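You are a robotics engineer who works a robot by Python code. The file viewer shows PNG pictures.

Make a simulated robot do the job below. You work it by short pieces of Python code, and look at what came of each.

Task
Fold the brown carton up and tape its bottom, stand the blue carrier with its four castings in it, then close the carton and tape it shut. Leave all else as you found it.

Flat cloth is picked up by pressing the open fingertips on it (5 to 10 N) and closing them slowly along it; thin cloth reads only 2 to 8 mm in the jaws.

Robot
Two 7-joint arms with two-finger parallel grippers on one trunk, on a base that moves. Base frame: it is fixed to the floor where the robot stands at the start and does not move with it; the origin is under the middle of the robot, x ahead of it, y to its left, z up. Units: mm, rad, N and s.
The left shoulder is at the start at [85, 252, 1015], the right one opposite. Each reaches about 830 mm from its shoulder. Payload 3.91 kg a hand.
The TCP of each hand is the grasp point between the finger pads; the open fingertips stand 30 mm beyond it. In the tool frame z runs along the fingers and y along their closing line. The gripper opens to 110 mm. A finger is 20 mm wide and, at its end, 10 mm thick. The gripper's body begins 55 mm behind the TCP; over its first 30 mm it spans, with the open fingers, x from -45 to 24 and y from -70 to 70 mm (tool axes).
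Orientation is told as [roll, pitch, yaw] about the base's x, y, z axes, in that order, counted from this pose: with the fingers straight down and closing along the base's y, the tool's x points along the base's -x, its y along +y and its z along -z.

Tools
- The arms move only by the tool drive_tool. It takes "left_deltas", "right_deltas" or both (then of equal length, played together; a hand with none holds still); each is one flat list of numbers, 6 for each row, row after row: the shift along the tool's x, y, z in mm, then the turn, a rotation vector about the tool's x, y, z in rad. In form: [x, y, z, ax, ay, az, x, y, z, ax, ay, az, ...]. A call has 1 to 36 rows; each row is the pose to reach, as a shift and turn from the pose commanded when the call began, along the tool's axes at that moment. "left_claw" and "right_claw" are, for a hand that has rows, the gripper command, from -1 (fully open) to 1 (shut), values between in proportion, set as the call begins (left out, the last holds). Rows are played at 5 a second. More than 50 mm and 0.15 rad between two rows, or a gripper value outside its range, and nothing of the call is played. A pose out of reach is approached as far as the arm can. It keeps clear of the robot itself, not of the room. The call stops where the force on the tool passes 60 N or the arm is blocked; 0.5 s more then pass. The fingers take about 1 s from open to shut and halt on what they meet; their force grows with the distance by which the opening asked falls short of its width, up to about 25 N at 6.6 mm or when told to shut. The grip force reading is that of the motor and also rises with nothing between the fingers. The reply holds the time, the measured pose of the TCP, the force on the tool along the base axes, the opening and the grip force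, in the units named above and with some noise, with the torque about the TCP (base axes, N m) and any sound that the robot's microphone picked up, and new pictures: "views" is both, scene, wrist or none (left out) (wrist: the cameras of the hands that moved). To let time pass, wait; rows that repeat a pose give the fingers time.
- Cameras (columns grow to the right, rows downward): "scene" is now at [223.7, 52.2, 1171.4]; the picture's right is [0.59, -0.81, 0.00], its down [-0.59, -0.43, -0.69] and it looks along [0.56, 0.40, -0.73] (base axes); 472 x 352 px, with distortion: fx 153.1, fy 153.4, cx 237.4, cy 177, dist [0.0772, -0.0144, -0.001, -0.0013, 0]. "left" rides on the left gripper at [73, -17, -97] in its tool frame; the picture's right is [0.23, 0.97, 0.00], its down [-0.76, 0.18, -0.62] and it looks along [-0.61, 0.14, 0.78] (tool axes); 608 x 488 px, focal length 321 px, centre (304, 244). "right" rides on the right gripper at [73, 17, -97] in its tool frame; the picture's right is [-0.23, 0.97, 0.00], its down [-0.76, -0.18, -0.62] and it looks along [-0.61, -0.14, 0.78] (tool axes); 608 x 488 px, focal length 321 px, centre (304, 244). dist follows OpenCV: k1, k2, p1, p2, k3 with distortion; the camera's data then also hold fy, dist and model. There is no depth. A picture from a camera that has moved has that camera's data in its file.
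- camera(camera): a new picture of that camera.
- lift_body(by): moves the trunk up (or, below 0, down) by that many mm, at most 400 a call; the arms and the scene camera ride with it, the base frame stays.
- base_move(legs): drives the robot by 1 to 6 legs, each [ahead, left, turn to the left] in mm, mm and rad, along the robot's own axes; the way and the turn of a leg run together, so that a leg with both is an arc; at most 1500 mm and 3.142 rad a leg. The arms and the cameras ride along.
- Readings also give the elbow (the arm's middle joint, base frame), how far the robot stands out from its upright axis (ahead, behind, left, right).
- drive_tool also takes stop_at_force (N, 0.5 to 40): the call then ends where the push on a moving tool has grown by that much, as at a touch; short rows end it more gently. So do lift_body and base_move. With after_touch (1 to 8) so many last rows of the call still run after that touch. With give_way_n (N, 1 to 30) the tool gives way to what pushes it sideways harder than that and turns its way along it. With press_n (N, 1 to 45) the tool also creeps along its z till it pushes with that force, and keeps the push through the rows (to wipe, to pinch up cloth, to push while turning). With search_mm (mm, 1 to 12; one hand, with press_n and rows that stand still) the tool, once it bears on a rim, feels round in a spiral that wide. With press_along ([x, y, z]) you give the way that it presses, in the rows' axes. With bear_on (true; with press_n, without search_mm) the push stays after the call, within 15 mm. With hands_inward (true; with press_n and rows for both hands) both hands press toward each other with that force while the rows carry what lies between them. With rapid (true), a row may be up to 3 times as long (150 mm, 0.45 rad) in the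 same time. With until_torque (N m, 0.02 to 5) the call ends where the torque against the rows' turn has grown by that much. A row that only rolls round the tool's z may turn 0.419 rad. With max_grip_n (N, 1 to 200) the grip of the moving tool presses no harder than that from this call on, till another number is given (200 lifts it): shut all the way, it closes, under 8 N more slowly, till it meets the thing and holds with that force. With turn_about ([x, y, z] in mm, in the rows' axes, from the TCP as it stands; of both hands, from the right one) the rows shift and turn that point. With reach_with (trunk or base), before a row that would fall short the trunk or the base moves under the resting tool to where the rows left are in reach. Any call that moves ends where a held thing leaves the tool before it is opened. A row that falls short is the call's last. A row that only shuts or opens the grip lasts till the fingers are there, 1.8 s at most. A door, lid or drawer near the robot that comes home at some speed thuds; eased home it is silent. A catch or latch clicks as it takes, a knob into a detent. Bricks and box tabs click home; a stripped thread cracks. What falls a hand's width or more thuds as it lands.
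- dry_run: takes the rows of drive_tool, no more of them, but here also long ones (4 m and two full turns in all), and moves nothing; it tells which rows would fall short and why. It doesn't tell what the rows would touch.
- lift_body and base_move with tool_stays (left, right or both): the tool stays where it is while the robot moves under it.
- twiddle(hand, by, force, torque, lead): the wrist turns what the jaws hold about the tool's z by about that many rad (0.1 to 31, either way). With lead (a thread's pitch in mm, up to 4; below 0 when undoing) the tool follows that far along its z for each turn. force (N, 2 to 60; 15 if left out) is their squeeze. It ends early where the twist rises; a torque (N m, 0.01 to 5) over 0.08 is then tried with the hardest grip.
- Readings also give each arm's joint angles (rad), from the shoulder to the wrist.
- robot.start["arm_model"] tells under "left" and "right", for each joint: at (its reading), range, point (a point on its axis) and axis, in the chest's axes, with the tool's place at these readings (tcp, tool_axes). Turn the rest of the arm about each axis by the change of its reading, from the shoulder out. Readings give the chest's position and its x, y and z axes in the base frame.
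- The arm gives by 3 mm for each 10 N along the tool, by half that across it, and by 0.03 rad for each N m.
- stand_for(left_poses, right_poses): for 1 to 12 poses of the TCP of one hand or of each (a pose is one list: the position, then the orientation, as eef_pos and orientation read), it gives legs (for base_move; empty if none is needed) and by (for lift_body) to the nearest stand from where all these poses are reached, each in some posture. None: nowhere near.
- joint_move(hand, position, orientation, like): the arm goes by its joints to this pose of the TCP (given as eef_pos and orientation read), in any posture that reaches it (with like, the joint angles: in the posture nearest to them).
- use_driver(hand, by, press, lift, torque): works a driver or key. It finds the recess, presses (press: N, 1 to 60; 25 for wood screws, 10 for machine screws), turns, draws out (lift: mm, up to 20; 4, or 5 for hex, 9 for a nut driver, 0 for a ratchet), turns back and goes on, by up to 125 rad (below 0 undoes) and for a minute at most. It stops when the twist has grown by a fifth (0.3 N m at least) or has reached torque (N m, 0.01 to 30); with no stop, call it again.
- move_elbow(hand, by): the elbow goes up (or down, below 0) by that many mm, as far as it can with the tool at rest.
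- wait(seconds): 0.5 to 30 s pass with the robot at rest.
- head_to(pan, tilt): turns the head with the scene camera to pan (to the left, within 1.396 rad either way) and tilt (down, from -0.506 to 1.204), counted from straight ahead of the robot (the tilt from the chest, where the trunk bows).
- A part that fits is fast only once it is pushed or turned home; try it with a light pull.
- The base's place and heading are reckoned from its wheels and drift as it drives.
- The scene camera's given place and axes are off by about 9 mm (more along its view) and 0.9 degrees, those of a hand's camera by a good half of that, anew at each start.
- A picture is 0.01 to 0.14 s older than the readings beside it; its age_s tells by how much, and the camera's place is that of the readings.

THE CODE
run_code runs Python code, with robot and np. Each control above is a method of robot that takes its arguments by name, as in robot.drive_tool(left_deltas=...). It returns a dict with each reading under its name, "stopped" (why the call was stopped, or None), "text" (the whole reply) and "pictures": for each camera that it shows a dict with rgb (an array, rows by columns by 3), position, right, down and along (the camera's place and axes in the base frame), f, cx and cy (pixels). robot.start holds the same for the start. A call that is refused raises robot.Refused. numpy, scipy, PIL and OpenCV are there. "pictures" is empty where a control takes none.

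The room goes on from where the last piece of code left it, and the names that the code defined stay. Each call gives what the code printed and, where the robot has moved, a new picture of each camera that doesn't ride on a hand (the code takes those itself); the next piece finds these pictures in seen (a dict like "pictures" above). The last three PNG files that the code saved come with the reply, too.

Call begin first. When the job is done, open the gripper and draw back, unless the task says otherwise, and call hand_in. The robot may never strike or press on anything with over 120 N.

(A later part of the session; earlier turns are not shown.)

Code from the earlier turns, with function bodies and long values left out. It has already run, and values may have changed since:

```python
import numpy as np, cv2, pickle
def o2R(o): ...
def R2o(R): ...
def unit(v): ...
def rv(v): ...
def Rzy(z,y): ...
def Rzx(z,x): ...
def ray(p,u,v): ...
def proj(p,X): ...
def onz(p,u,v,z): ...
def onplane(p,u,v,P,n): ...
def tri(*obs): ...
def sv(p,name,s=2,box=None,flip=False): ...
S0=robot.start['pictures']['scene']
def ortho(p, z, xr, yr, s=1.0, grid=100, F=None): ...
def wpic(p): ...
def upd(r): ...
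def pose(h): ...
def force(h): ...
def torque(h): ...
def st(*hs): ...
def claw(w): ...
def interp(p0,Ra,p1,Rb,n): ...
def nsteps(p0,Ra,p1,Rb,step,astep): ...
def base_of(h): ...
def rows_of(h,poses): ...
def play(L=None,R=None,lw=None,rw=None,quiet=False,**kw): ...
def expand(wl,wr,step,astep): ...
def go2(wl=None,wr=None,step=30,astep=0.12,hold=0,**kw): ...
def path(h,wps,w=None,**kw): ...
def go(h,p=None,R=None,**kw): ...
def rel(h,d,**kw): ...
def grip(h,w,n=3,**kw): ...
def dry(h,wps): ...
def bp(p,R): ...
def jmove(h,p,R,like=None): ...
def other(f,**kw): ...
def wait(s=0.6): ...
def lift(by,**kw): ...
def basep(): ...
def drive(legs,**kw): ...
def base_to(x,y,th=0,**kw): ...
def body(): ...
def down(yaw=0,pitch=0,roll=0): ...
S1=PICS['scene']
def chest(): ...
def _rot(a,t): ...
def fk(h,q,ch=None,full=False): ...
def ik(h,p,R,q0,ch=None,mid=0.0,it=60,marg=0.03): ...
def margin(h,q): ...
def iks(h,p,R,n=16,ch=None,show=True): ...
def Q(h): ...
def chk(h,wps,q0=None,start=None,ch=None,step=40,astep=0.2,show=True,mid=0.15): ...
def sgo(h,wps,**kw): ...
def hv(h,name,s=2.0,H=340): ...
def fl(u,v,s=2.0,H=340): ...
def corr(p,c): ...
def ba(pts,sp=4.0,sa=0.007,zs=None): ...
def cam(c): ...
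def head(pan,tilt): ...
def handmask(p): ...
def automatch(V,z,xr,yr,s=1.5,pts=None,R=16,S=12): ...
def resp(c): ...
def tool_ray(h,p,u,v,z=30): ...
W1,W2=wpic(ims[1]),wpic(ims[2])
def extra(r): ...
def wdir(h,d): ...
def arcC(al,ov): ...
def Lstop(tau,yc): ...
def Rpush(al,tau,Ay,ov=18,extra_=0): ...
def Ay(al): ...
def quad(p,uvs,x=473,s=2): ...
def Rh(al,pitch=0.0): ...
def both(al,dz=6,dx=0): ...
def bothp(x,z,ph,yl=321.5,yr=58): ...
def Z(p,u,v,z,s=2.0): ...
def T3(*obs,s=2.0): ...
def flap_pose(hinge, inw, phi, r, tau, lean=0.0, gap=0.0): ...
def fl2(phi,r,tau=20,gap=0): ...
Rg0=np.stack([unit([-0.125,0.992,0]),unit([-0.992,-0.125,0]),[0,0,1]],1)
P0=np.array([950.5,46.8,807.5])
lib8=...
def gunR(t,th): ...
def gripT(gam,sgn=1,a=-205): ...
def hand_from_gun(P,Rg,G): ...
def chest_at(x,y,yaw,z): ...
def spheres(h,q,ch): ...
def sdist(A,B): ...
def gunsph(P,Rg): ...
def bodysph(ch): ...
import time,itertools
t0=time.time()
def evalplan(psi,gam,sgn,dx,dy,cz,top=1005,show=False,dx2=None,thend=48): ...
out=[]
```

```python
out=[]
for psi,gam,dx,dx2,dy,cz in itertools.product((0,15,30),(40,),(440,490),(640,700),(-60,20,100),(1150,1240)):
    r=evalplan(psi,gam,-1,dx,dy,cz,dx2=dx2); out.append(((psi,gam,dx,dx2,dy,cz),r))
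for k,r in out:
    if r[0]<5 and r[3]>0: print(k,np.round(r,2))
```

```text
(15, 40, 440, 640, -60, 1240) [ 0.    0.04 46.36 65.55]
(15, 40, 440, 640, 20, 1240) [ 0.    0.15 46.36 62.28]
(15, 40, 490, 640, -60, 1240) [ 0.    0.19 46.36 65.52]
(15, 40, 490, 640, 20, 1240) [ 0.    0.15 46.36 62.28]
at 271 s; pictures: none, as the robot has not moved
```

```python
def turnpose(C,ang,z):
    Rz=rv([0,0,np.radians(ang)]); R=Rz@down(yaw=-np.pi/2)
    return (np.array([C[0],C[1],z])+Rz@[109.5,50,0],R),(np.array([C[0],C[1],z])+Rz@[-109.5,-50,0],R)
C0=[618.5,185.5]
drive([[70,0,0]]) if False else None
ch=chest()
a=turnpose(C0,0,1160); seq=[a,turnpose(C0,0,1080),turnpose(C0,0,1100),turnpose([605,195],40,1100),turnpose([595,200],75,1100)]
wl,wr=map(list,zip(*seq))
chk('left',wl);chk('right',wr); body()
print(tri((wpic(S0),874/3,177/3),(W1,472/3,276/3),(S1,537/2,235/2)))
```

```text
chk l [ 728.  236. 1160.] err 62.7 m 0.03 [ 2.19 -0.29 -1.49  0.06  1.57 -1.78 -1.21] el [ 384.  332. 1270.]
  chk l [ 728.  236. 1080.] err 53.5 m 0.03 [ 2.06 -0.29 -1.51  0.06  1.55 -1.67 -1.21] el [ 391.  330. 1231.]
  chk l [ 728.  236. 1100.] err 49.8 m 0.03 [ 2.1  -0.29 -1.5   0.06  1.55 -1.7  -1.21] el [ 389.  330. 1240.]
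  chk l [ 657.  304. 1100.] err 26.4 m 0.03 [ 2.08  0.18 -1.51  0.91  1.63 -1.73 -0.13] el [ 413.  485. 1240.]
  chk l [ 575.  319. 1100.] err 0.0 m 0.3 [ 2.18  0.43 -1.63  1.45  1.78 -1.64  0.76] el [ 391.  565. 1263.]
  chk r [ 509.  136. 1160.] err 0.0 m 0.23 [ 2.39  0.37 -1.7   1.59  1.99 -1.61  2.77] el [ 373. -141. 1327.]
  chk r [ 509.  136. 1080.] err 0.0 m 0.18 [ 2.28  0.38 -1.78  1.68  1.88 -1.47  2.82] el [ 385. -146. 1292.]
  chk r [ 509.  136. 1100.] err 0.0 m 0.19 [ 2.31  0.38 -1.76  1.67  1.91 -1.5   2.81] el [ 382. -146. 1301.]
  chk r [ 553.   86. 1100.] err 0.0 m 0.41 [ 2.23  0.46 -1.69  1.55  1.84 -1.59  1.95] el [ 381. -170. 1277.]
  chk r [ 615.   81. 1100.] err 0.0 m 0.38 [ 2.18  0.35 -1.67  1.23  1.79 -1.63  1.14] el [ 396. -135. 1265.]
base [ 36.446 200.291  -0.002] chest [  64.  203. 1196.] ax [ 0.91  0.19 -0.36] travel [-448.0, 66.0] out [639.0, 280.0, 430.0, 457.0] t 271.1
(array([1005.225,  120.444, 1032.228]), [2.9, 2.4, 0.7])
at 271 s; pictures: none, as the robot has not moved
```

```python
go2([([560,340,1180],None)],[([500,30,1180],None)])
drive([[100,0,0]]); body()
a=turnpose(C0,0,1165)
wl=[([680,300,1175],down(yaw=-np.pi/2)),a[0]]; wr=[([520,60,1175],down(yaw=0)),a[1]]
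if max(chk('left',wl),chk('right',wr))<3:
    go2(wl,wr,lw=50,rw=50); wait(0.5); st()
    VL=hv('left','b.png',1.5); VR=hv('right','c.png',1.5)
```

```text
base [133.232 203.677  -0.001] chest [ 162.  202. 1198.] ax [ 0.92  0.19 -0.35] travel [-450.0, 65.0] out [580.0, 280.0, 487.0, 538.0] t 274.4
  chk l [ 680.  300. 1175.] err 0.0 m 0.19 [ 2.22  0.32 -1.49  1.27  1.78 -1.81 -0.58] el [ 492.  532. 1285.]
  chk l [ 728.  236. 1165.] err 0.0 m 0.23 [ 2.24  0.03 -1.61  0.82  1.82 -1.76 -0.76] el [ 499.  433. 1291.]
  chk r [ 520.   60. 1175.] err 0.0 m 0.32 [ 2.4   0.67 -1.56  2.    2.03 -1.68  1.36] el [ 431. -232. 1317.]
  chk r [ 509.  136. 1165.] err 0.0 m 0.03 [ 2.59  0.43 -1.79  1.94  2.16 -1.44  2.97] el [ 433. -163. 1379.]
L p [ 728.2  236.2 1163.9] z [ 0.  0. -1.] y [ 1. -0.  0.] F [ 0.2 -0.2  0.4] T [-0.01  0.03  0.02] w 49.7 g 0.0 q [ 2.22  0.02 -1.54  0.82  1.75 -1.79 -0.75] el [ 502.  432. 1283.]
R p [ 510.5  135.6 1162.8] z [-0.  0. -1.] y [ 1. -0. -0.] F [-0.1  0.1 -0.2] T [ 0.02 -0.01 -0.03] w 49.9 g 0.1 q [ 2.54  0.44 -1.73  1.94  2.12 -1.49  3.  ] el [ 443. -165. 1365.]
at 281 s; pictures: scene, b.png, c.png
```

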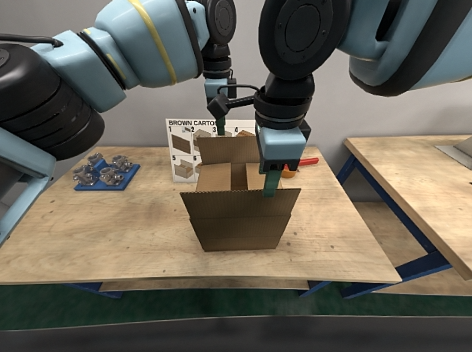

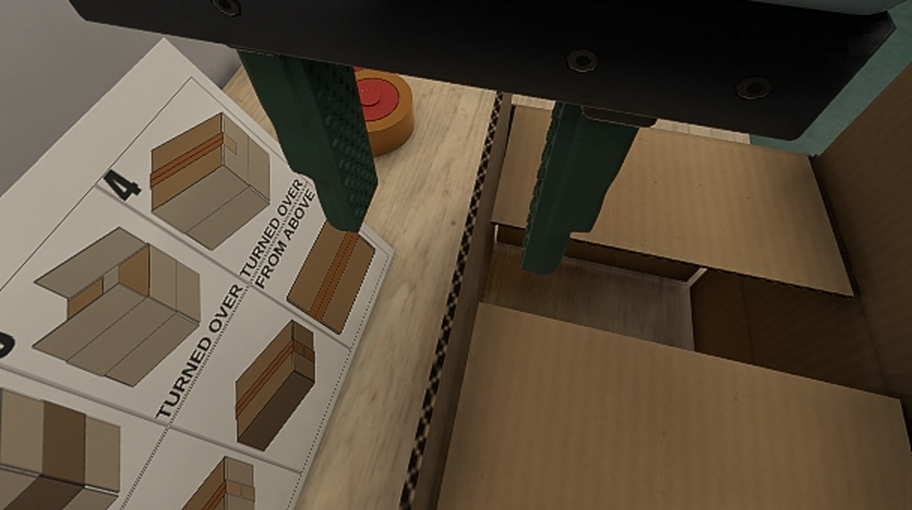

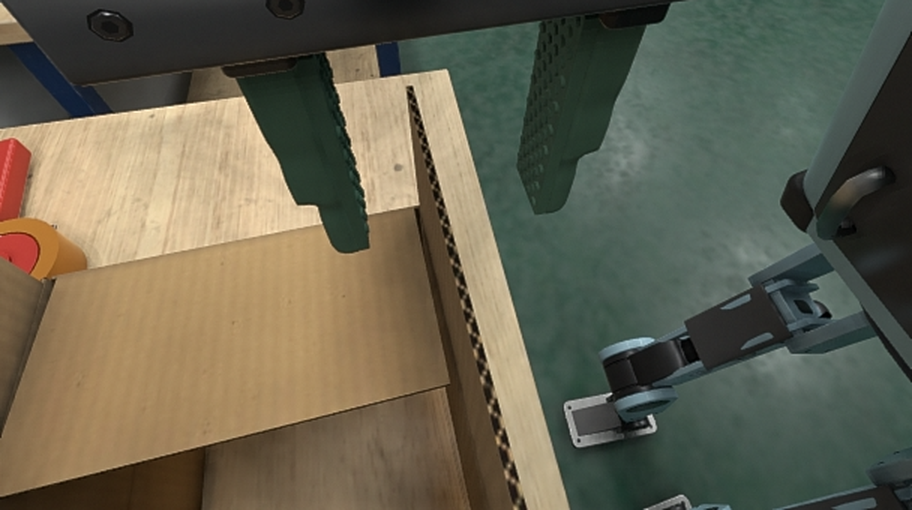

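```python
fL=[Z(VL,*uv,1112,1.5) for uv in [(500,95),(407,505)]]; fR=[Z(VR,*uv,1112,1.5) for uv in [(410,88),(515,505)]]; print(fL,fR)
xl=np.mean([p[0] for p in fL]); xr=np.mean([p[0] for p in fR]); print(xl,xr)
hw=(xl-xr)/2; C0=[(xl+xr)/2,186]
def turnpose(C,ang,z):
    Rz=rv([0,0,np.radians(ang)]); R=Rz@down(yaw=-np.pi/2)
    return (np.array([C[0],C[1],z])+Rz@[hw,50,0],R),(np.array([C[0],C[1],z])+Rz@[-hw,-50,0],R)
assert 105<hw<114
l,r_=turnpose(C0,0,1082); r=go2([l],[r_],step=10,stop_at_force=4); st()
assert not r['stopped']
go2([(None,None)]*4,[(None,None)]*4,lw=0,rw=0); st()
```

```text
[array([ 723.2,  153.5, 1112. ]), array([ 722.4,  305.8, 1112. ])] [array([ 511. ,   61.2, 1112. ]), array([ 509.3,  211.8, 1112. ])]
722.8 510.15
L p [ 723.1  234.1 1082.9] z [ 0.  0. -1.] y [ 1. -0.  0.] F [-0.1 -0.3  0.4] T [ 0.03 -0.03  0.  ] w 49.7 g 0.0 q [ 2.08  0.1  -1.57  1.    1.68 -1.66 -0.66] el [ 516.  455. 1239.]
R p [ 511.5  136.2 1083.5] z [-0.  0. -1.] y [ 1. -0. -0.] F [0.1 1.1 0.6] T [0.   0.01 0.  ] w 49.9 g 0.0 q [ 2.56  0.39 -1.99  2.04  2.05 -1.21  3.01] el [ 447. -151. 1372.]
L p [ 722.4  232.6 1082.9] z [ 0.  0. -1.] y [1. 0. 0.] F [1.7 0.2 0.3] T [ 0.01 -0.05  0.03] w 2.8 g 25.2 q [ 2.08  0.1  -1.57  1.    1.68 -1.66 -0.66] el [ 516.  455. 1239.]
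R p [ 511.4  136.3 1083.5] z [ 0.  0. -1.] y [1. 0. 0.] F [-1.5 -0.1  0.8] T [0.01 0.05 0.12] w 3.1 g 24.6 q [ 2.56  0.39 -1.98  2.04  2.05 -1.21  3.01] el [ 447. -151. 1372.]
at 286 s; pictures: scene
```

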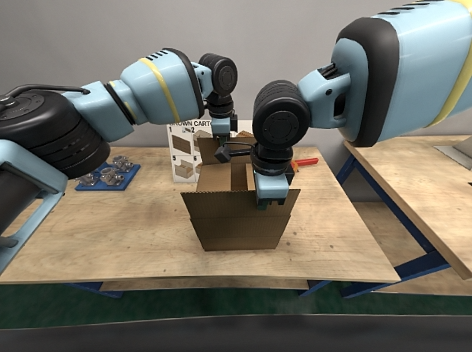

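```python
C0=np.array([C0[0],185.]); C1_=np.array([595,215.])
seq=[turnpose(C0,0,1100)]+[turnpose(C0+(C1_-C0)*k/15,5*k,1100) for k in range(1,16)]
wl,wr=map(list,zip(*seq))
go2(wl,wr,step=12,astep=0.09,hold=1); st()
l,r_=turnpose(C1_,75,1079); r=go2([l],[r_],step=2.5,stop_at_force=3); wait(0.5); st()
sv(cam('scene'),'a.png',2)
```

```text
L p [ 575.2  333.6 1101.5] z [-0.   -0.01 -1.  ] y [ 0.26  0.97 -0.01] F [-0.1 -1.2 -1.4] T [-0.05  0.   -0.07] w 2.8 g 24.7 q [ 2.16  0.61 -1.57  1.89  1.8  -1.63  1.03] el [ 466.  618. 1265.]
R p [ 613.9  100.4 1099. ] z [ 0. -0. -1.] y [ 0.26  0.97 -0.  ] F [ 0.9  0.6 -0.4] T [ 0.12  0.03 -0.15] w 3.1 g 25.1 q [ 2.34  0.46 -1.84  1.7   1.93 -1.46  1.43] el [ 468. -171. 1313.]
  off right 5.5 0.003
  >> stopped in row 9 (left hand): the force on the tool changed by as much as was asked; the commanded pose now lies on the row's line, as far along as the tool got 
L p [ 574.8  330.8 1082.8] z [ 0.  0. -1.] y [0.26 0.97 0.  ] F [-0.1 -0.2 -0.5] T [-0.04 -0.03 -0.01] w 2.8 g 24.8 q [ 2.14  0.6  -1.59  1.9   1.77 -1.61  1.04] el [ 465.  620. 1256.]
R p [ 615.4   99.  1084.6] z [-0. -0. -1.] y [ 0.26  0.97 -0.  ] F [ 0.3 -0.3 -0.1] T [-0.05 -0.03  0.  ] w 3.1 g 25.3 q [ 2.32  0.46 -1.85  1.7   1.91 -1.44  1.43] el [ 471. -172. 1306.]
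at 295 s; pictures: scene, a.png
```

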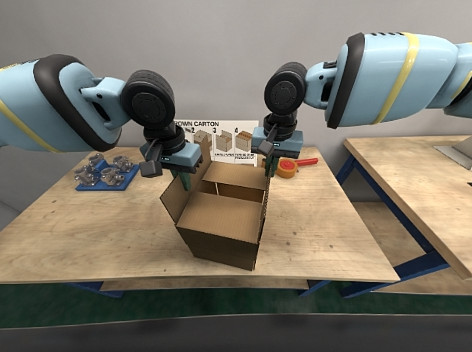

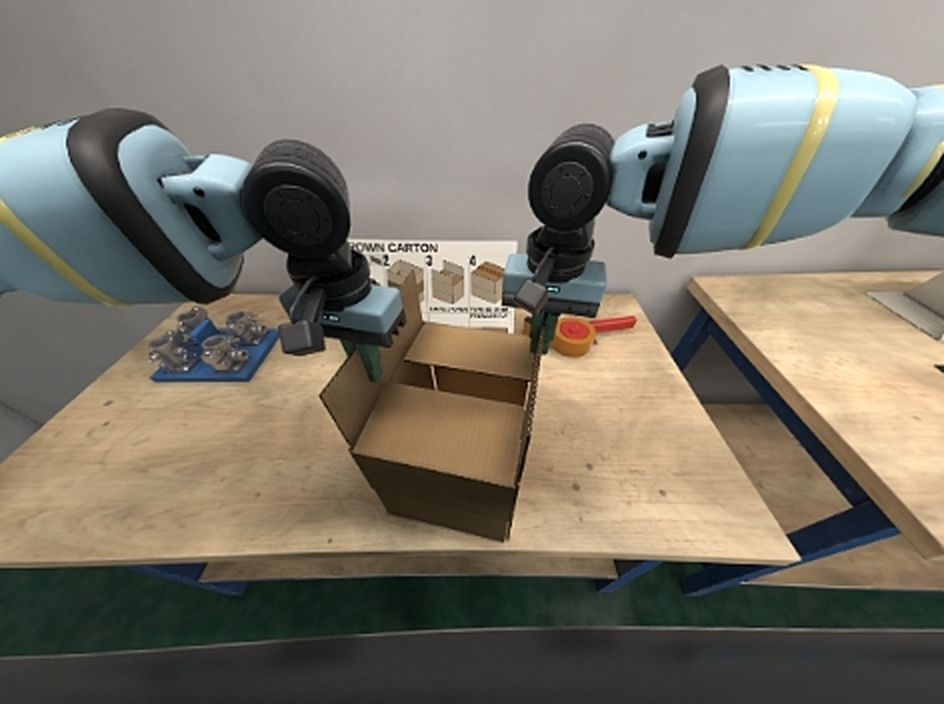

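```python
C1_=np.array([622,215.])
seq=[turnpose([595,215],75,1095),turnpose(C1_,75,1095)]
wl,wr=map(list,zip(*seq)); go2(wl,wr,step=8,hold=1)
l,r_=turnpose(C1_,75,1080); r=go2([l],[r_],step=2.5,stop_at_force=3); wait(0.5); st()
go2([(None,None)]*3,[(None,None)]*3,lw=50,rw=50)
l,r_=turnpose(C1_,75,1170); go2([l],[r_],step=15)
tv=np.array([-np.cos(np.radians(15)),np.sin(np.radians(15)),0]); lf=np.cross(tv,[0,0,1.]); UP=np.array([0,0,1.]); print(tv,lf)
Cb=np.array([*C1_,1005.])
def fl2(phi,r,tau=20,gap=0): return flap_pose(Cb+lf*107,-lf,phi,r,tau,gap=gap),flap_pose(Cb-lf*107,lf,phi,r,tau,gap=gap)
s0=fl2(0,62,gap=22)
wl=[(s0[0][0]+[0,0,85],s0[0][1])]; wr=[(s0[1][0]+[0,0,85],down(yaw=0.4)),(s0[1][0]+[0,0,85],s0[1][1])]; wl=wl*2
chk('left',wl+[fl2(90,62)[0]]); chk('right',wr+[fl2(90,62)[1]])
go2(wl,wr); wait(0.5)
VL=hv('left','b.png',1.5); VR=hv('right','c.png',1.5)
```

```text
off left 4.1 0.008
  >> stopped in row 6 (right hand): the force on the tool changed by as much as was asked; the commanded pose now lies on the row's line, as far along as the tool got 
L p [ 602.4  330.7 1084.1] z [-0.  0. -1.] y [0.26 0.97 0.  ] F [ 0.6  3.2 -1.7] T [ 0.19 -0.01  0.17] w 2.8 g 24.7 q [ 2.12  0.57 -1.58  1.8   1.75 -1.63  0.97] el [ 470.  610. 1252.]
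R p [ 643.8  100.  1083.3] z [-0. -0. -1.] y [ 0.25  0.97 -0.  ] F [-0.3 -3.1  1.1] T [-0.16 -0.02  0.03] w 3.1 g 24.9 q [ 2.28  0.42 -1.83  1.58  1.9  -1.46  1.35] el [ 479. -158. 1297.]
[-0.966  0.259  0.   ] [ 0.259  0.966 -0.   ]
  chk l [ 661.  361. 1180.] err 0.0 m 0.29 [ 2.15  0.61 -1.43  1.41  2.01 -1.67 -0.94] el [ 460.  621. 1265.]
  chk l [ 661.  361. 1180.] err 0.0 m 0.35 [ 2.16  0.61 -1.44  1.41  2.02 -1.66 -0.94] el [ 459.  621. 1267.]
  chk l [ 636.  268. 1039.] err 0.0 m 0.42 [ 1.94  0.51 -1.53  1.59  1.82 -1.36 -0.76] el [ 484.  589. 1201.]
  chk r [ 583.   69. 1180.] err 0.0 m 0.32 [ 2.36  0.57 -1.62  1.75  1.97 -1.69  0.8 ] el [ 447. -203. 1322.]
  chk r [ 583.   69. 1180.] err 0.0 m 0.36 [ 2.19  0.75 -1.4   1.89  1.91 -1.49 -0.11] el [ 431. -256. 1270.]
  chk r [ 608.  162. 1039.] err 0.0 m 0.57 [ 1.94  0.52 -1.53  1.83  1.6  -1.26 -0.  ] el [ 482. -189. 1203.]
at 307 s; pictures: scene, b.png, c.png
```

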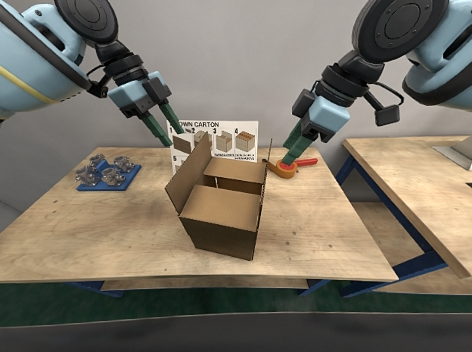

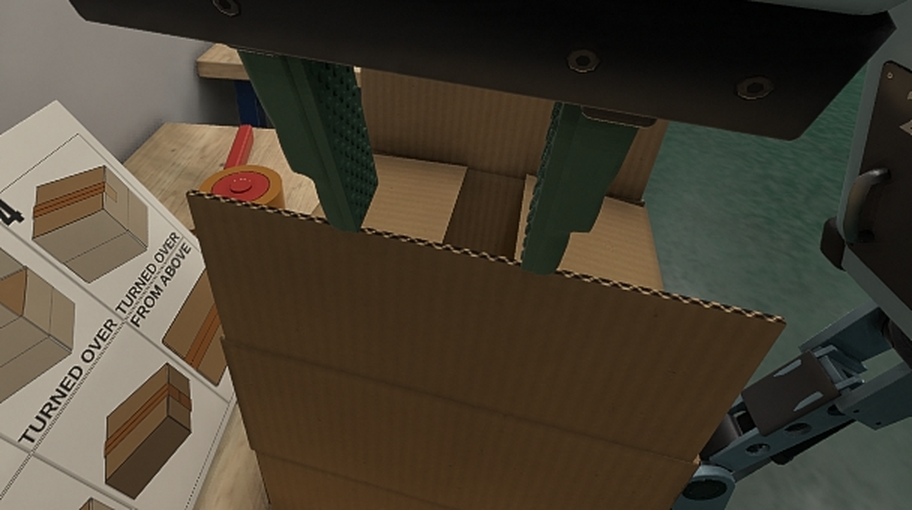

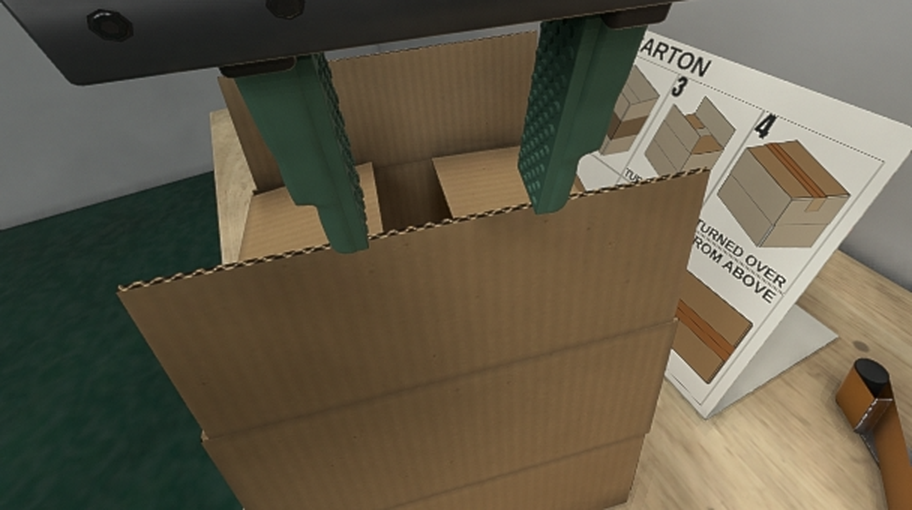

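```python
def bf(P): d=np.array(P)-Cb; return np.array([d@tv,d@lf,P[2]]).round(1)
print([bf(Z(VL,*uv,1111,1.5)) for uv in [(190,193),(783,321)]],[bf(Z(VR,*uv,1111,1.5)) for uv in [(120,290),(709,169)]])
print([bf(Z(VL,*uv,1005,1.5)) for uv in [(222,337),(698,462)]],[bf(Z(VR,*uv,1005,1.5)) for uv in [(204,438),(677,320)]])
s0=fl2(0,62,25,gap=20)
go2([s0[0]],[s0[1]],lw=60,rw=60,step=15,stop_at_force=6)
for grp in [(0,10,20,30),(40,50,60),(70,80)]:
    wl,wr=map(list,zip(*[fl2(p,62,25) for p in grp]))
    r=go2(wl,wr,step=6,hold=2,stop_at_force=10)
    print(grp[-1],force('left').round(1),force('right').round(1))
    if r['stopped']: break
sv(cam('scene'),'a.png',3,box=(130,90,350,280)); VL=hv('left','b.png',1.5)
```

```text
[array([-123.8,  106.9, 1111. ]), array([ 129.4,  107.5, 1111. ])] [array([ 125.6, -104.7, 1111. ]), array([-128.9, -101.6, 1111. ])]
[array([-128.7,  106.5, 1005. ]), array([ 133. ,  107.4, 1005. ])] [array([ 129.5, -105.5, 1005. ]), array([-131.3, -104.2, 1005. ])]
  off left 14.9 0.006
  off right 13.9 0.006
  >> stopped in row 11 (left hand): the force on the tool changed by as much as was asked; the commanded pose now lies on the row's line, as far along as the tool got 
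30 [1.4 4.9 1.2] [-0.8 -5.7  2.2]
at 314 s; pictures: scene, a.png, b.png
```

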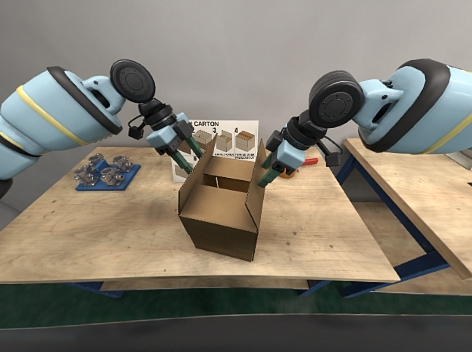

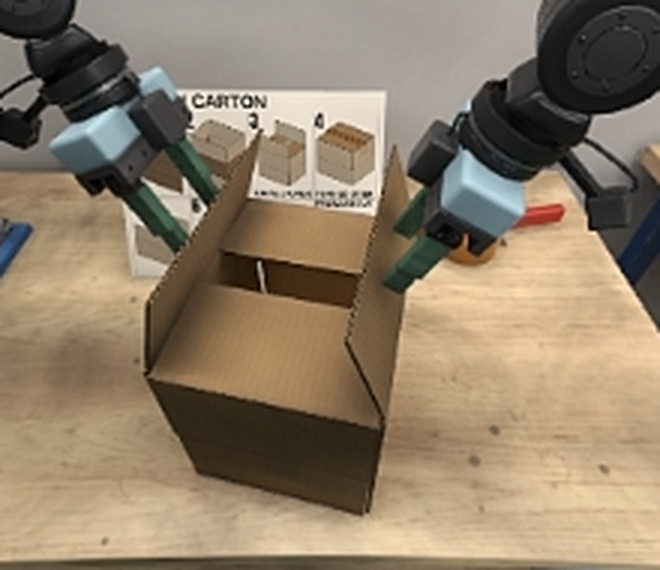

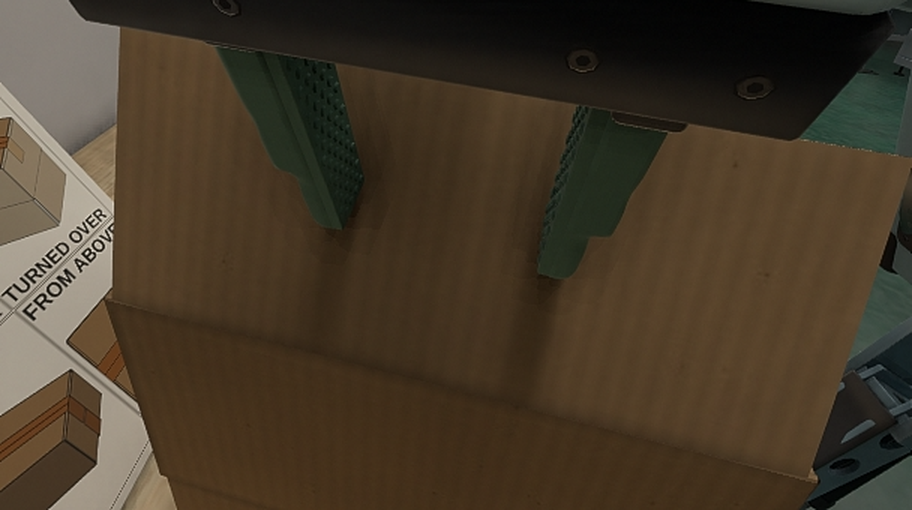

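```python
for grp in [(22,30),(40,50,60),(70,80),(86,),(90,)]:
    wl,wr=map(list,zip(*[fl2(p,62,25) for p in grp]))
    r=go2(wl,wr,step=5,hold=2,stop_at_force=16)
    print(grp[-1],force('left').round(1),force('right').round(1),bf(pose('left')[0]),bf(pose('right')[0]))
    if r['stopped'] or max(np.linalg.norm(force('left')),np.linalg.norm(force('right')))>14: break
sv(cam('scene'),'a.png',3,box=(130,90,350,280)); VL=hv('left','b.png',1.5)
```

```text
off left 14.2 0.004
  off right 11.6 0.004
  >> stopped in row 4 (right hand): the force on the tool changed by as much as was asked; the commanded pose now lies on the row's line, as far along as the tool got 
30 [2.7 6.  1.9] [-1.4 -5.3  2.5] [  -1.   109.  1093.6] [  -0.6 -105.7 1094.9]
at 316 s; pictures: scene, a.png, b.png
```

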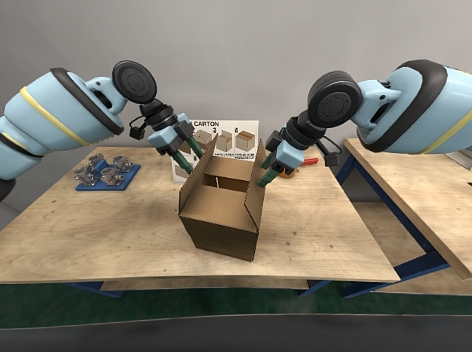

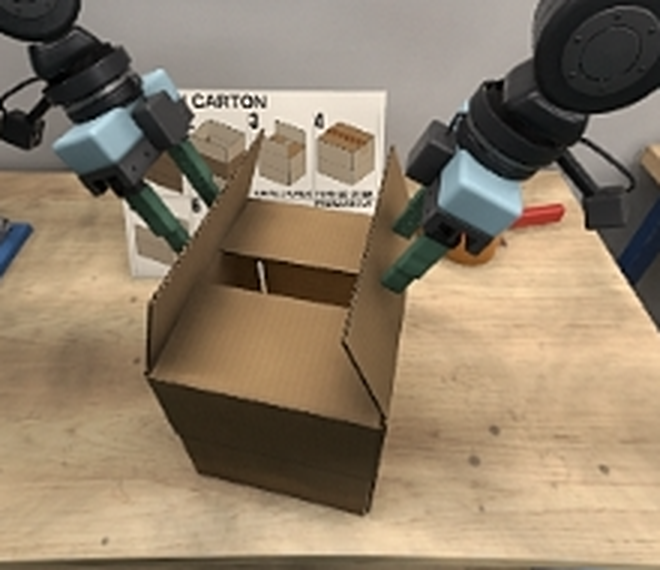

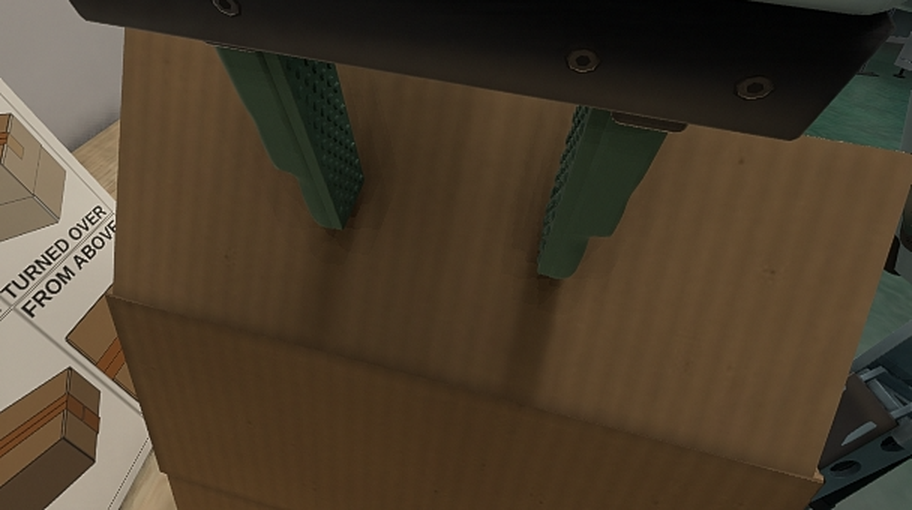

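```python
s0=fl2(0,62,25,gap=20)
go2([s0[0],(s0[0][0]+[0,0,90]+lf*60,None)],[s0[1],(s0[1][0]+[0,0,90],None)],step=12,rw=110)
Rv=Rzx([0,0,-1],-lf)
sgo('right',[(Cb+lf*15+[0,0,170],Rv)]); wait(0.5)
VR=hv('right','c.png',2)
sv(cam('scene'),'a.png',3,box=(130,90,350,280))
```

```text
at 322 s; pictures: scene, c.png, a.png
```

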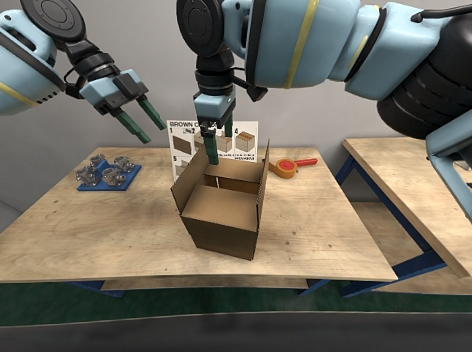

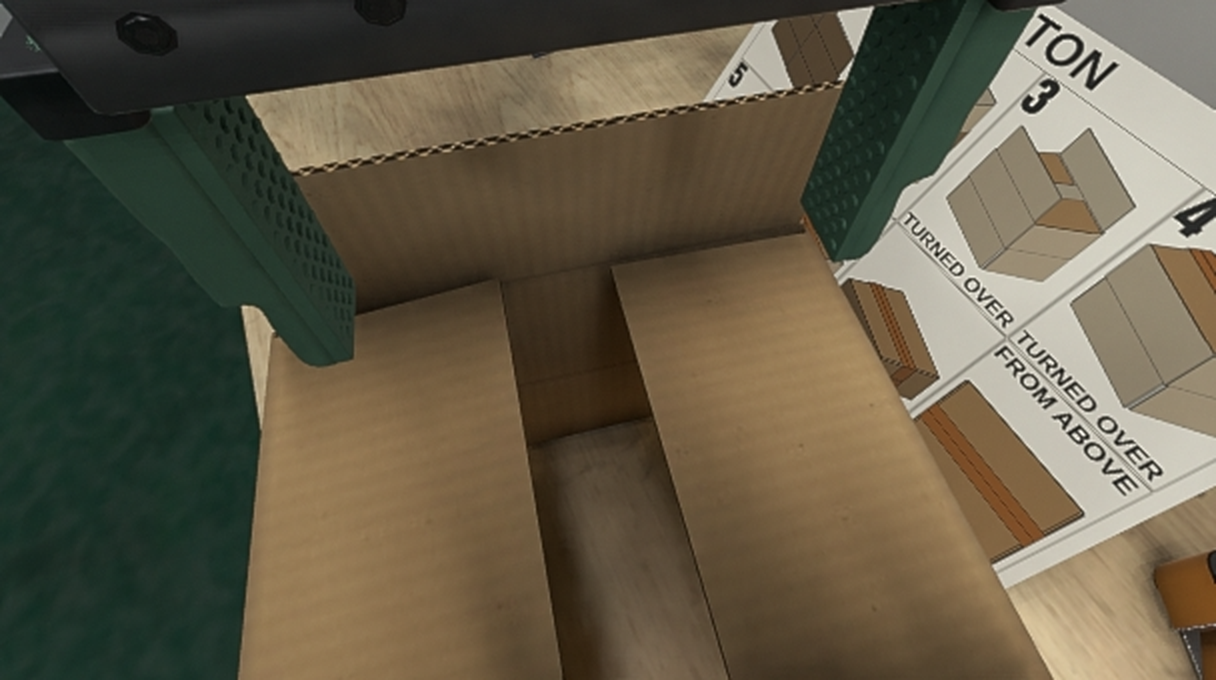

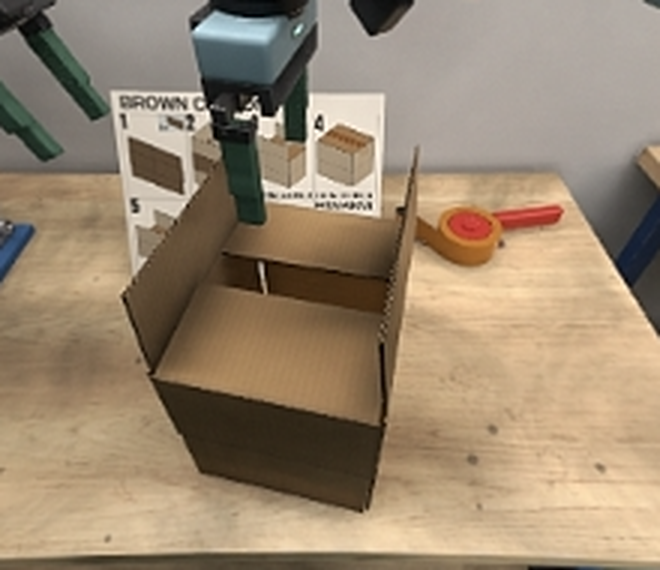

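```python
Pc=Cb+lf*15+tv*0.5
go('right',[Pc[0],Pc[1],1055],Rv,step=15,stop_at_force=6)
for z in (1030,1005,990,977):
    r=go('right',[Pc[0],Pc[1],z],Rv,step=5,hold=2,stop_at_force=20); print(z,force('right').round(1),pose('right')[0].round(1))
    if r['stopped']: break
wait(1.0)
sv(cam('scene'),'b.png',3,box=(130,90,350,280))
go('right',[Pc[0],Pc[1],1100],Rv,step=8); wait(1)
VR=hv('right','c.png',2)
sv(cam('scene'),'a.png',3,box=(130,90,350,280))
```

```text
1030 [ 0.4 -0.2  1.9] [ 624.7  230.1 1030.7]
1005 [-0.1  0.2  5.8] [ 623.3  229.3 1007.5]
990 [0.1 0.7 7.2] [623.5 229.9 992.9]
  off right 4.8 0.003
977 [0.5 0.8 6.2] [623.5 229.1 981.4]
at 339 s; pictures: scene, b.png, c.png, a.png
```

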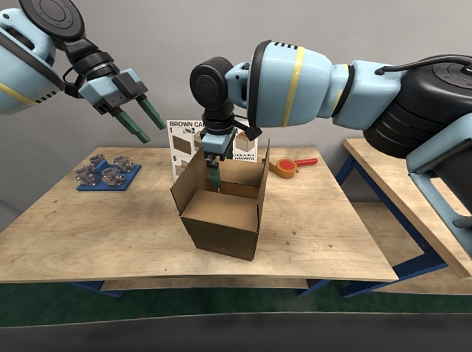

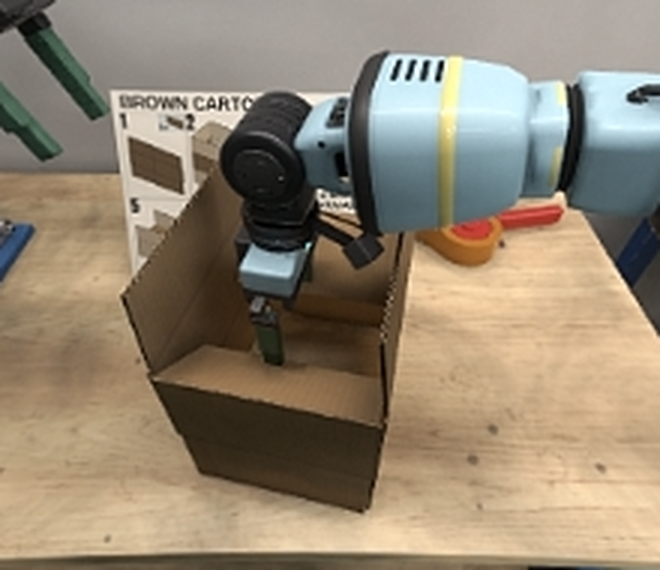

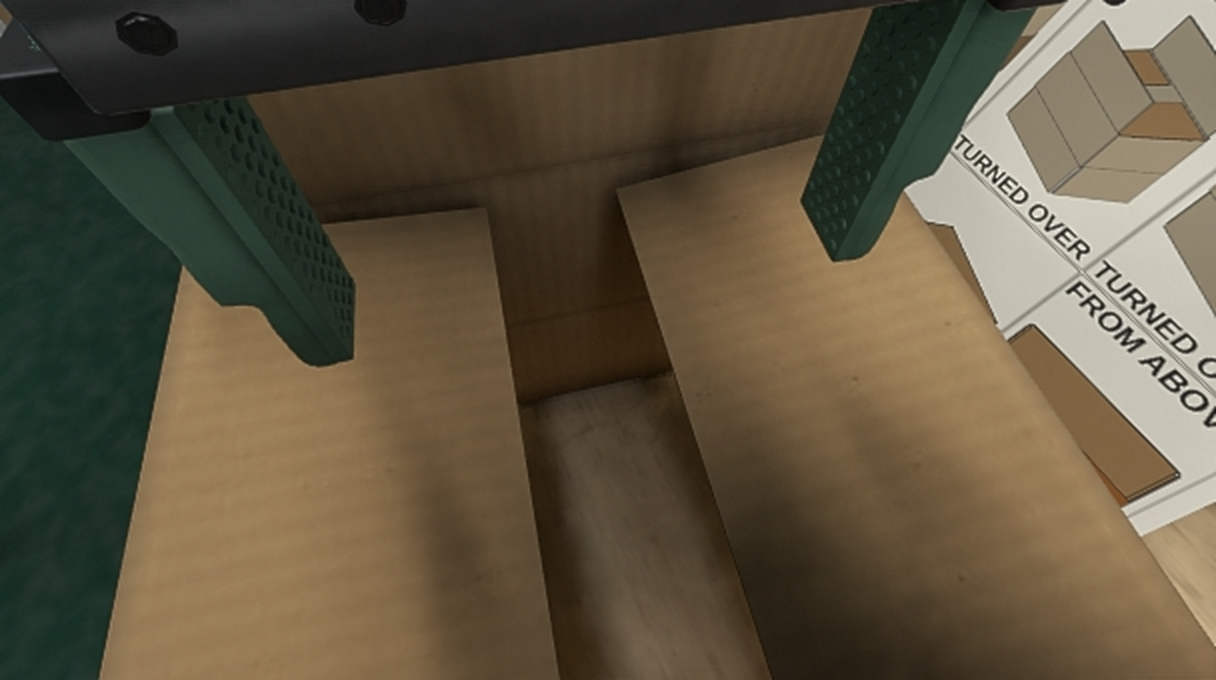

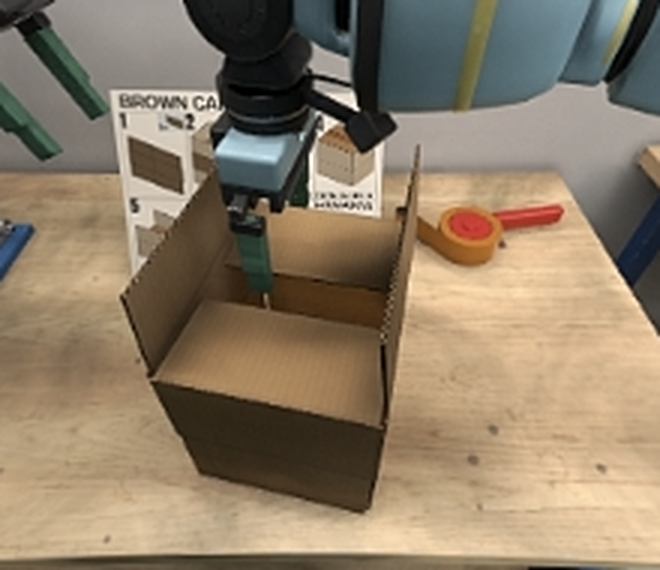

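```python
s0=fl2(0,62,25,gap=20)
go('right',[Pc[0],Pc[1],1180],Rv)
go2([(s0[0][0]+[0,0,90],s0[0][1])],[(s0[1][0]+[0,0,90],s0[1][1])],lw=60,rw=60)
go2([s0[0]],[s0[1]],step=15,stop_at_force=6)
for grp in [(0,10,20,30),(40,50,60),(70,80),(86,),(90,)]:
    wl,wr=map(list,zip(*[fl2(p,62,25) for p in grp]))
    r=go2(wl,wr,step=5,hold=2,stop_at_force=14)
    print(grp[-1],force('left').round(1),force('right').round(1),bf(pose('left')[0]),bf(pose('right')[0]))
    if r['stopped'] or max(np.linalg.norm(force('left')),np.linalg.norm(force('right')))>14: break
sv(cam('scene'),'a.png',3,box=(130,90,350,280)); VL=hv('left','b.png',1.5)
```

```text
off right 4.3 0.007
30 [ 1.1  7.2 -0.3] [-2.2 -7.8 -1.3] [   0.4   98.6 1090.2] [  -1.5  -97.2 1089.2]
60 [1.9 4.  3. ] [-2.6 -5.1  3.7] [   0.7   70.2 1065. ] [  -2.4  -70.1 1066.6]
80 [1.7 4.8 5. ] [-1.6 -5.5  5.1] [   2.1   60.6 1050.1] [  -1.5  -61.3 1049.4]
86 [0.9 4.5 4.6] [-0.1 -5.   4.9] [   2.2   58.3 1045.3] [  -1.8  -60.3 1043.4]
  off left 4.1 0.006
  off right 4.6 0.005
90 [-0.5  2.9  4.6] [-1.  -3.9  5.9] [   1.    59.1 1042.1] [  -2.4  -59.6 1041.8]
at 355 s; pictures: scene, a.png, b.png
```

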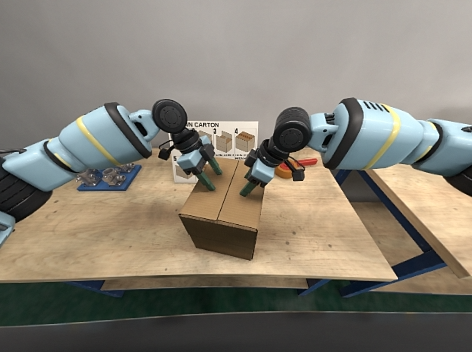

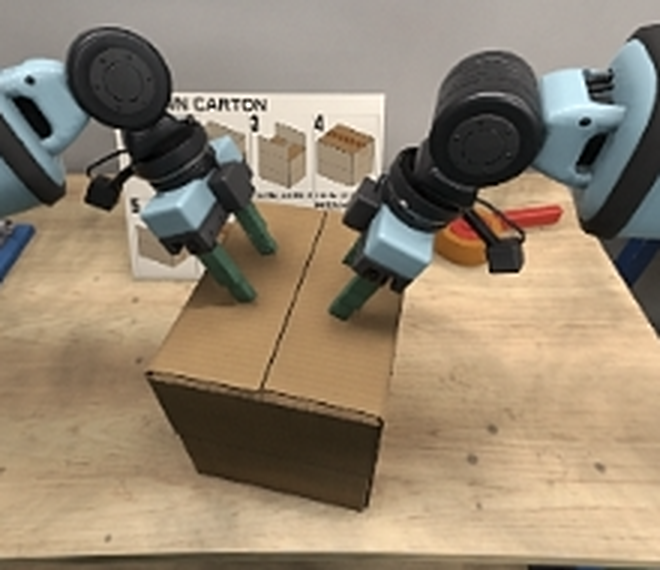

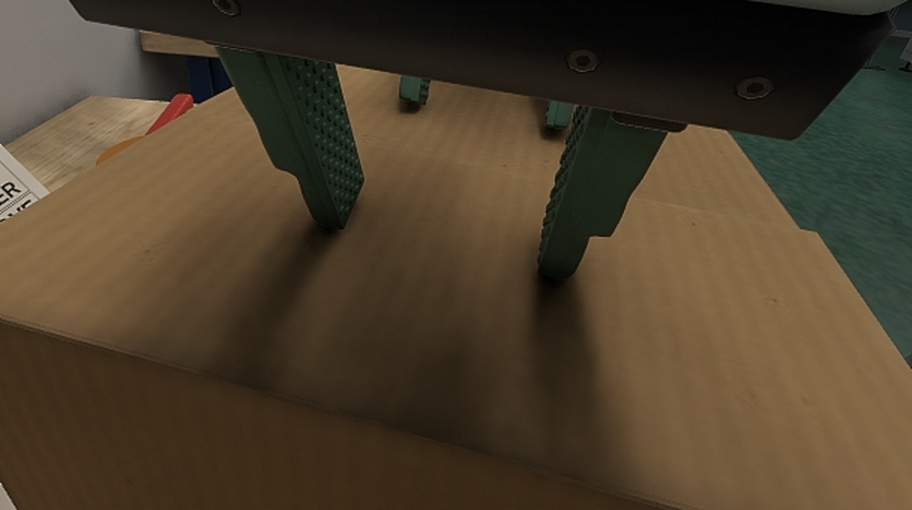

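```python
for p_ in (93,96,99,102):
    l,r_=fl2(p_,62,25)
    r=go2([l],[r_],step=2,hold=3,quiet=True)
    print(p_,force('left').round(1),force('right').round(1),bf(pose('left')[0]),bf(pose('right')[0]))
    if r['stopped'] or max(force('left')[2],force('right')[2])>11: break
sv(cam('scene'),'a.png',3,box=(130,90,350,280))
wl,wr=map(list,zip(*[fl2(p,62,25) for p in (85,75,65,55,45,35)]))
wl.append((wl[-1][0]+lf*30+[0,0,60],None)); wr.append((wr[-1][0]-lf*30+[0,0,60],None))
go2(wl,wr,step=8); wait(1)
sv(cam('scene'),'b.png',3,box=(130,90,350,280)); VL=hv('left','c.png',1.5); VR=cam('right')
```

```text
93 [2.2 3.9 6.9] [ 0.2 -4.5  9. ] [   1.1   58.1 1040.1] [  -1.5  -59.5 1039.9]
96 [-0.3  4.  13.5] [ 2.5 -4.7 15.2] [   0.6   57.3 1039.3] [  -1.4  -59.2 1039.8]
at 363 s; pictures: scene, a.png, b.png, c.png
```

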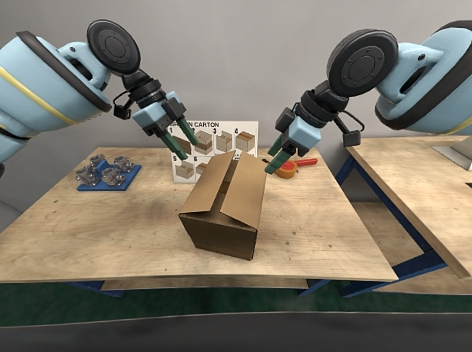

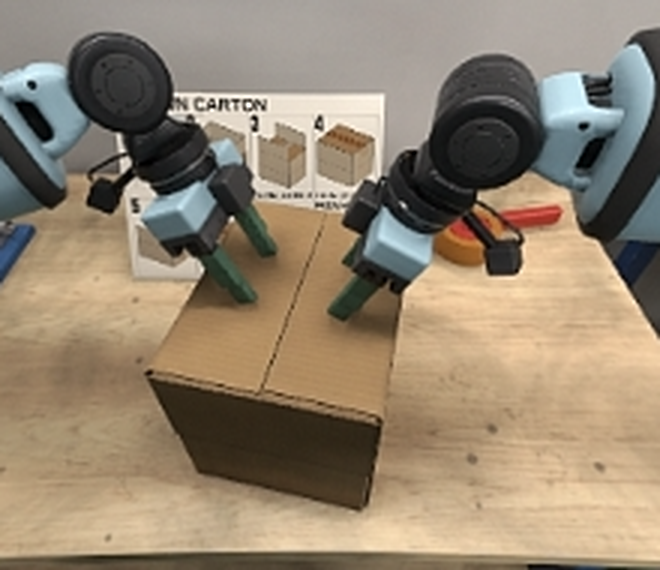

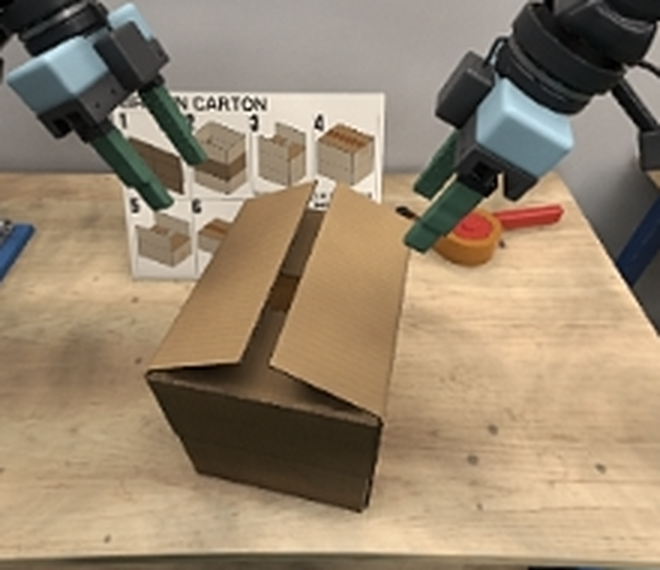

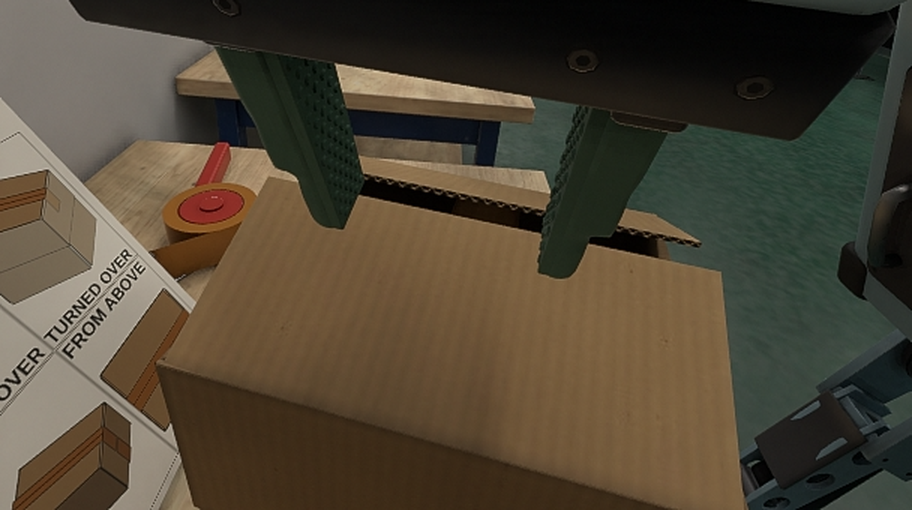

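```python
G=(np.array([-198,31,7.]),gripT(40,-1)[1])
p,R=hand_from_gun(P0,Rg0,G); print(p,R)
for bx,by,yaw,cz in [(230,-100,0,1030),(260,-100,0,1060),(260,-40,0,1060),(200,-120,0.3,1060),(220,-120,0.3,1100),(200,-150,0.45,1100)]:
    c2=chest_at(bx,by,yaw,cz); print(bx,by,yaw,cz)
    q,e=ik('right',p,R,[1.9,0.3,-1.2,0.7,1.6,-1.0,1.5],c2,mid=0.3); q2,e2=ik('right',p+[0,0,100],R,q,c2,mid=0.3)
    print('  ',q.round(2),round(e),fk('right',q,c2,True)[2][3].round(0),q2.round(2),round(e2))
```

```text
[ 944.497 -153.522  814.5  ] [[-0.096  0.992 -0.08 ]
 [ 0.76   0.125  0.638]
 [ 0.643  0.    -0.766]]
230 -100 0 1030
   [ 2.    0.03 -1.04  0.36  1.71 -1.47  1.7 ] 13 [ 646. -337.  974.] [ 2.22 -0.09 -1.02  0.06  1.72 -1.62  1.64] 10
260 -100 0 1060
   [ 1.89  0.12 -1.11  0.55  1.76 -1.4   1.76] 0 [ 665. -364.  976.] [ 2.03  0.16 -1.13  0.65  1.82 -1.5   1.91] 0
260 -40 0 1060
   [ 1.87  0.24 -1.11  0.62  1.79 -1.45  1.72] 0 [ 660. -346.  973.] [ 2.02  0.28 -1.14  0.71  1.86 -1.54  1.86] 0
200 -120 0.3 1060
   [ 1.82  0.5  -1.04  0.72  1.78 -1.39  1.83] 0 [ 670. -382.  967.] [ 1.98  0.54 -1.07  0.79  1.82 -1.49  1.96] 0
220 -120 0.3 1100
   [ 1.69  0.52 -1.04  0.79  1.77 -1.32  1.82] 0 [ 675. -392.  984.] [ 1.84  0.58 -1.07  0.91  1.81 -1.42  1.99] 0
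200 -150 0.45 1100
   [ 1.63  0.69 -1.    0.89  1.8  -1.28  1.88] 0 [ 684. -411.  983.] [ 1.79  0.76 -1.03  1.    1.82 -1.39  2.04] 0
at 363 s; pictures: none, as the robot has not moved
```

```python
go2([([580,520,1270],down(yaw=-0.5,pitch=-0.6))],[([640,-100,1200],down(yaw=0.0,pitch=-0.4))]); st()
drive([[0,-320,0]]); body()
lift(-95)
base_to(220,-120,0.3); body(); st()
p,R=hand_from_gun(P0,Rg0,G)
chk('right',[([880,-170,1000],down(yaw=-0.8,pitch=-0.3)),(p+[0,0,110],R)])
```

```text
L p [ 578.9  519.2 1269.4] z [ 0.49 -0.28 -0.82] y [ 0.48  0.88 -0.01] F [-0.3 -0.8 -0.7] T [-0.02  0.04 -0.01] w 59.5 g 0.0 q [ 2.14  1.21 -1.09  1.99  1.75 -1.59  0.36] el [ 315.  755. 1247.]
R p [ 639.   -99.6 1200.2] z [ 0.39  0.   -0.92] y [0.   1.   0.01] F [-0.3  0.9  0. ] T [-0.02  0.02 -0.02] w 59.6 g 0.1 q [ 2.31  1.01 -1.55  1.87  1.58 -1.59  0.87] el [ 363. -316. 1282.]
base [ 133.977 -105.133    0.   ] chest [ 160. -102. 1209.] ax [ 0.92  0.2  -0.33] travel [-458.0, 56.0] out [526.0, 280.0, 629.0, 585.0] t 369.0
  >> stopped in leg 1: the robot was blocked (the scanner: something stands in the base's way); the commanded pose is now the measured one stops so far: 1 | 
base [ 205.712 -111.483   -0.002] chest [ 261. -116. 1108.] ax [ 0.85  0.18 -0.5 ] travel [-363.0, 151.0] out [526.0, 303.0, 619.0, 585.0] t 375.0
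L p [ 651.8  203.6 1175. ] z [ 0.49 -0.28 -0.82] y [ 0.48  0.88 -0.01] F [ 0.5 -0.1  0.8] T [-0.03  0.01 -0.01] w 59.5 g 0.0 q [ 1.92  1.08 -0.51  2.06  1.68 -1.86  0.44] el [ 446.  424. 1098.]
R p [ 712.  -416.2 1107.1] z [ 0.39  0.01 -0.92] y [-0.    1.    0.01] F [ 0.1  0.3 -0.1] T [ 0.01 -0.    0.01] w 59.6 g 0.1 q [ 1.97  0.92 -0.81  1.96  1.4  -1.98  0.89] el [ 499. -620. 1095.]
  chk r [ 880. -170. 1000.] err 0.0 m 0.12 [ 2.26 -0.03 -1.63  0.76  1.43 -1.65  1.57] el [ 605. -327. 1152.]
  chk r [ 944. -154.  924.] err 47.9 m 0.06 [ 2.02 -0.1  -1.16  0.1   1.84 -1.5   1.6 ] el [ 607. -309. 1088.]
at 375 s; pictures: scene
```

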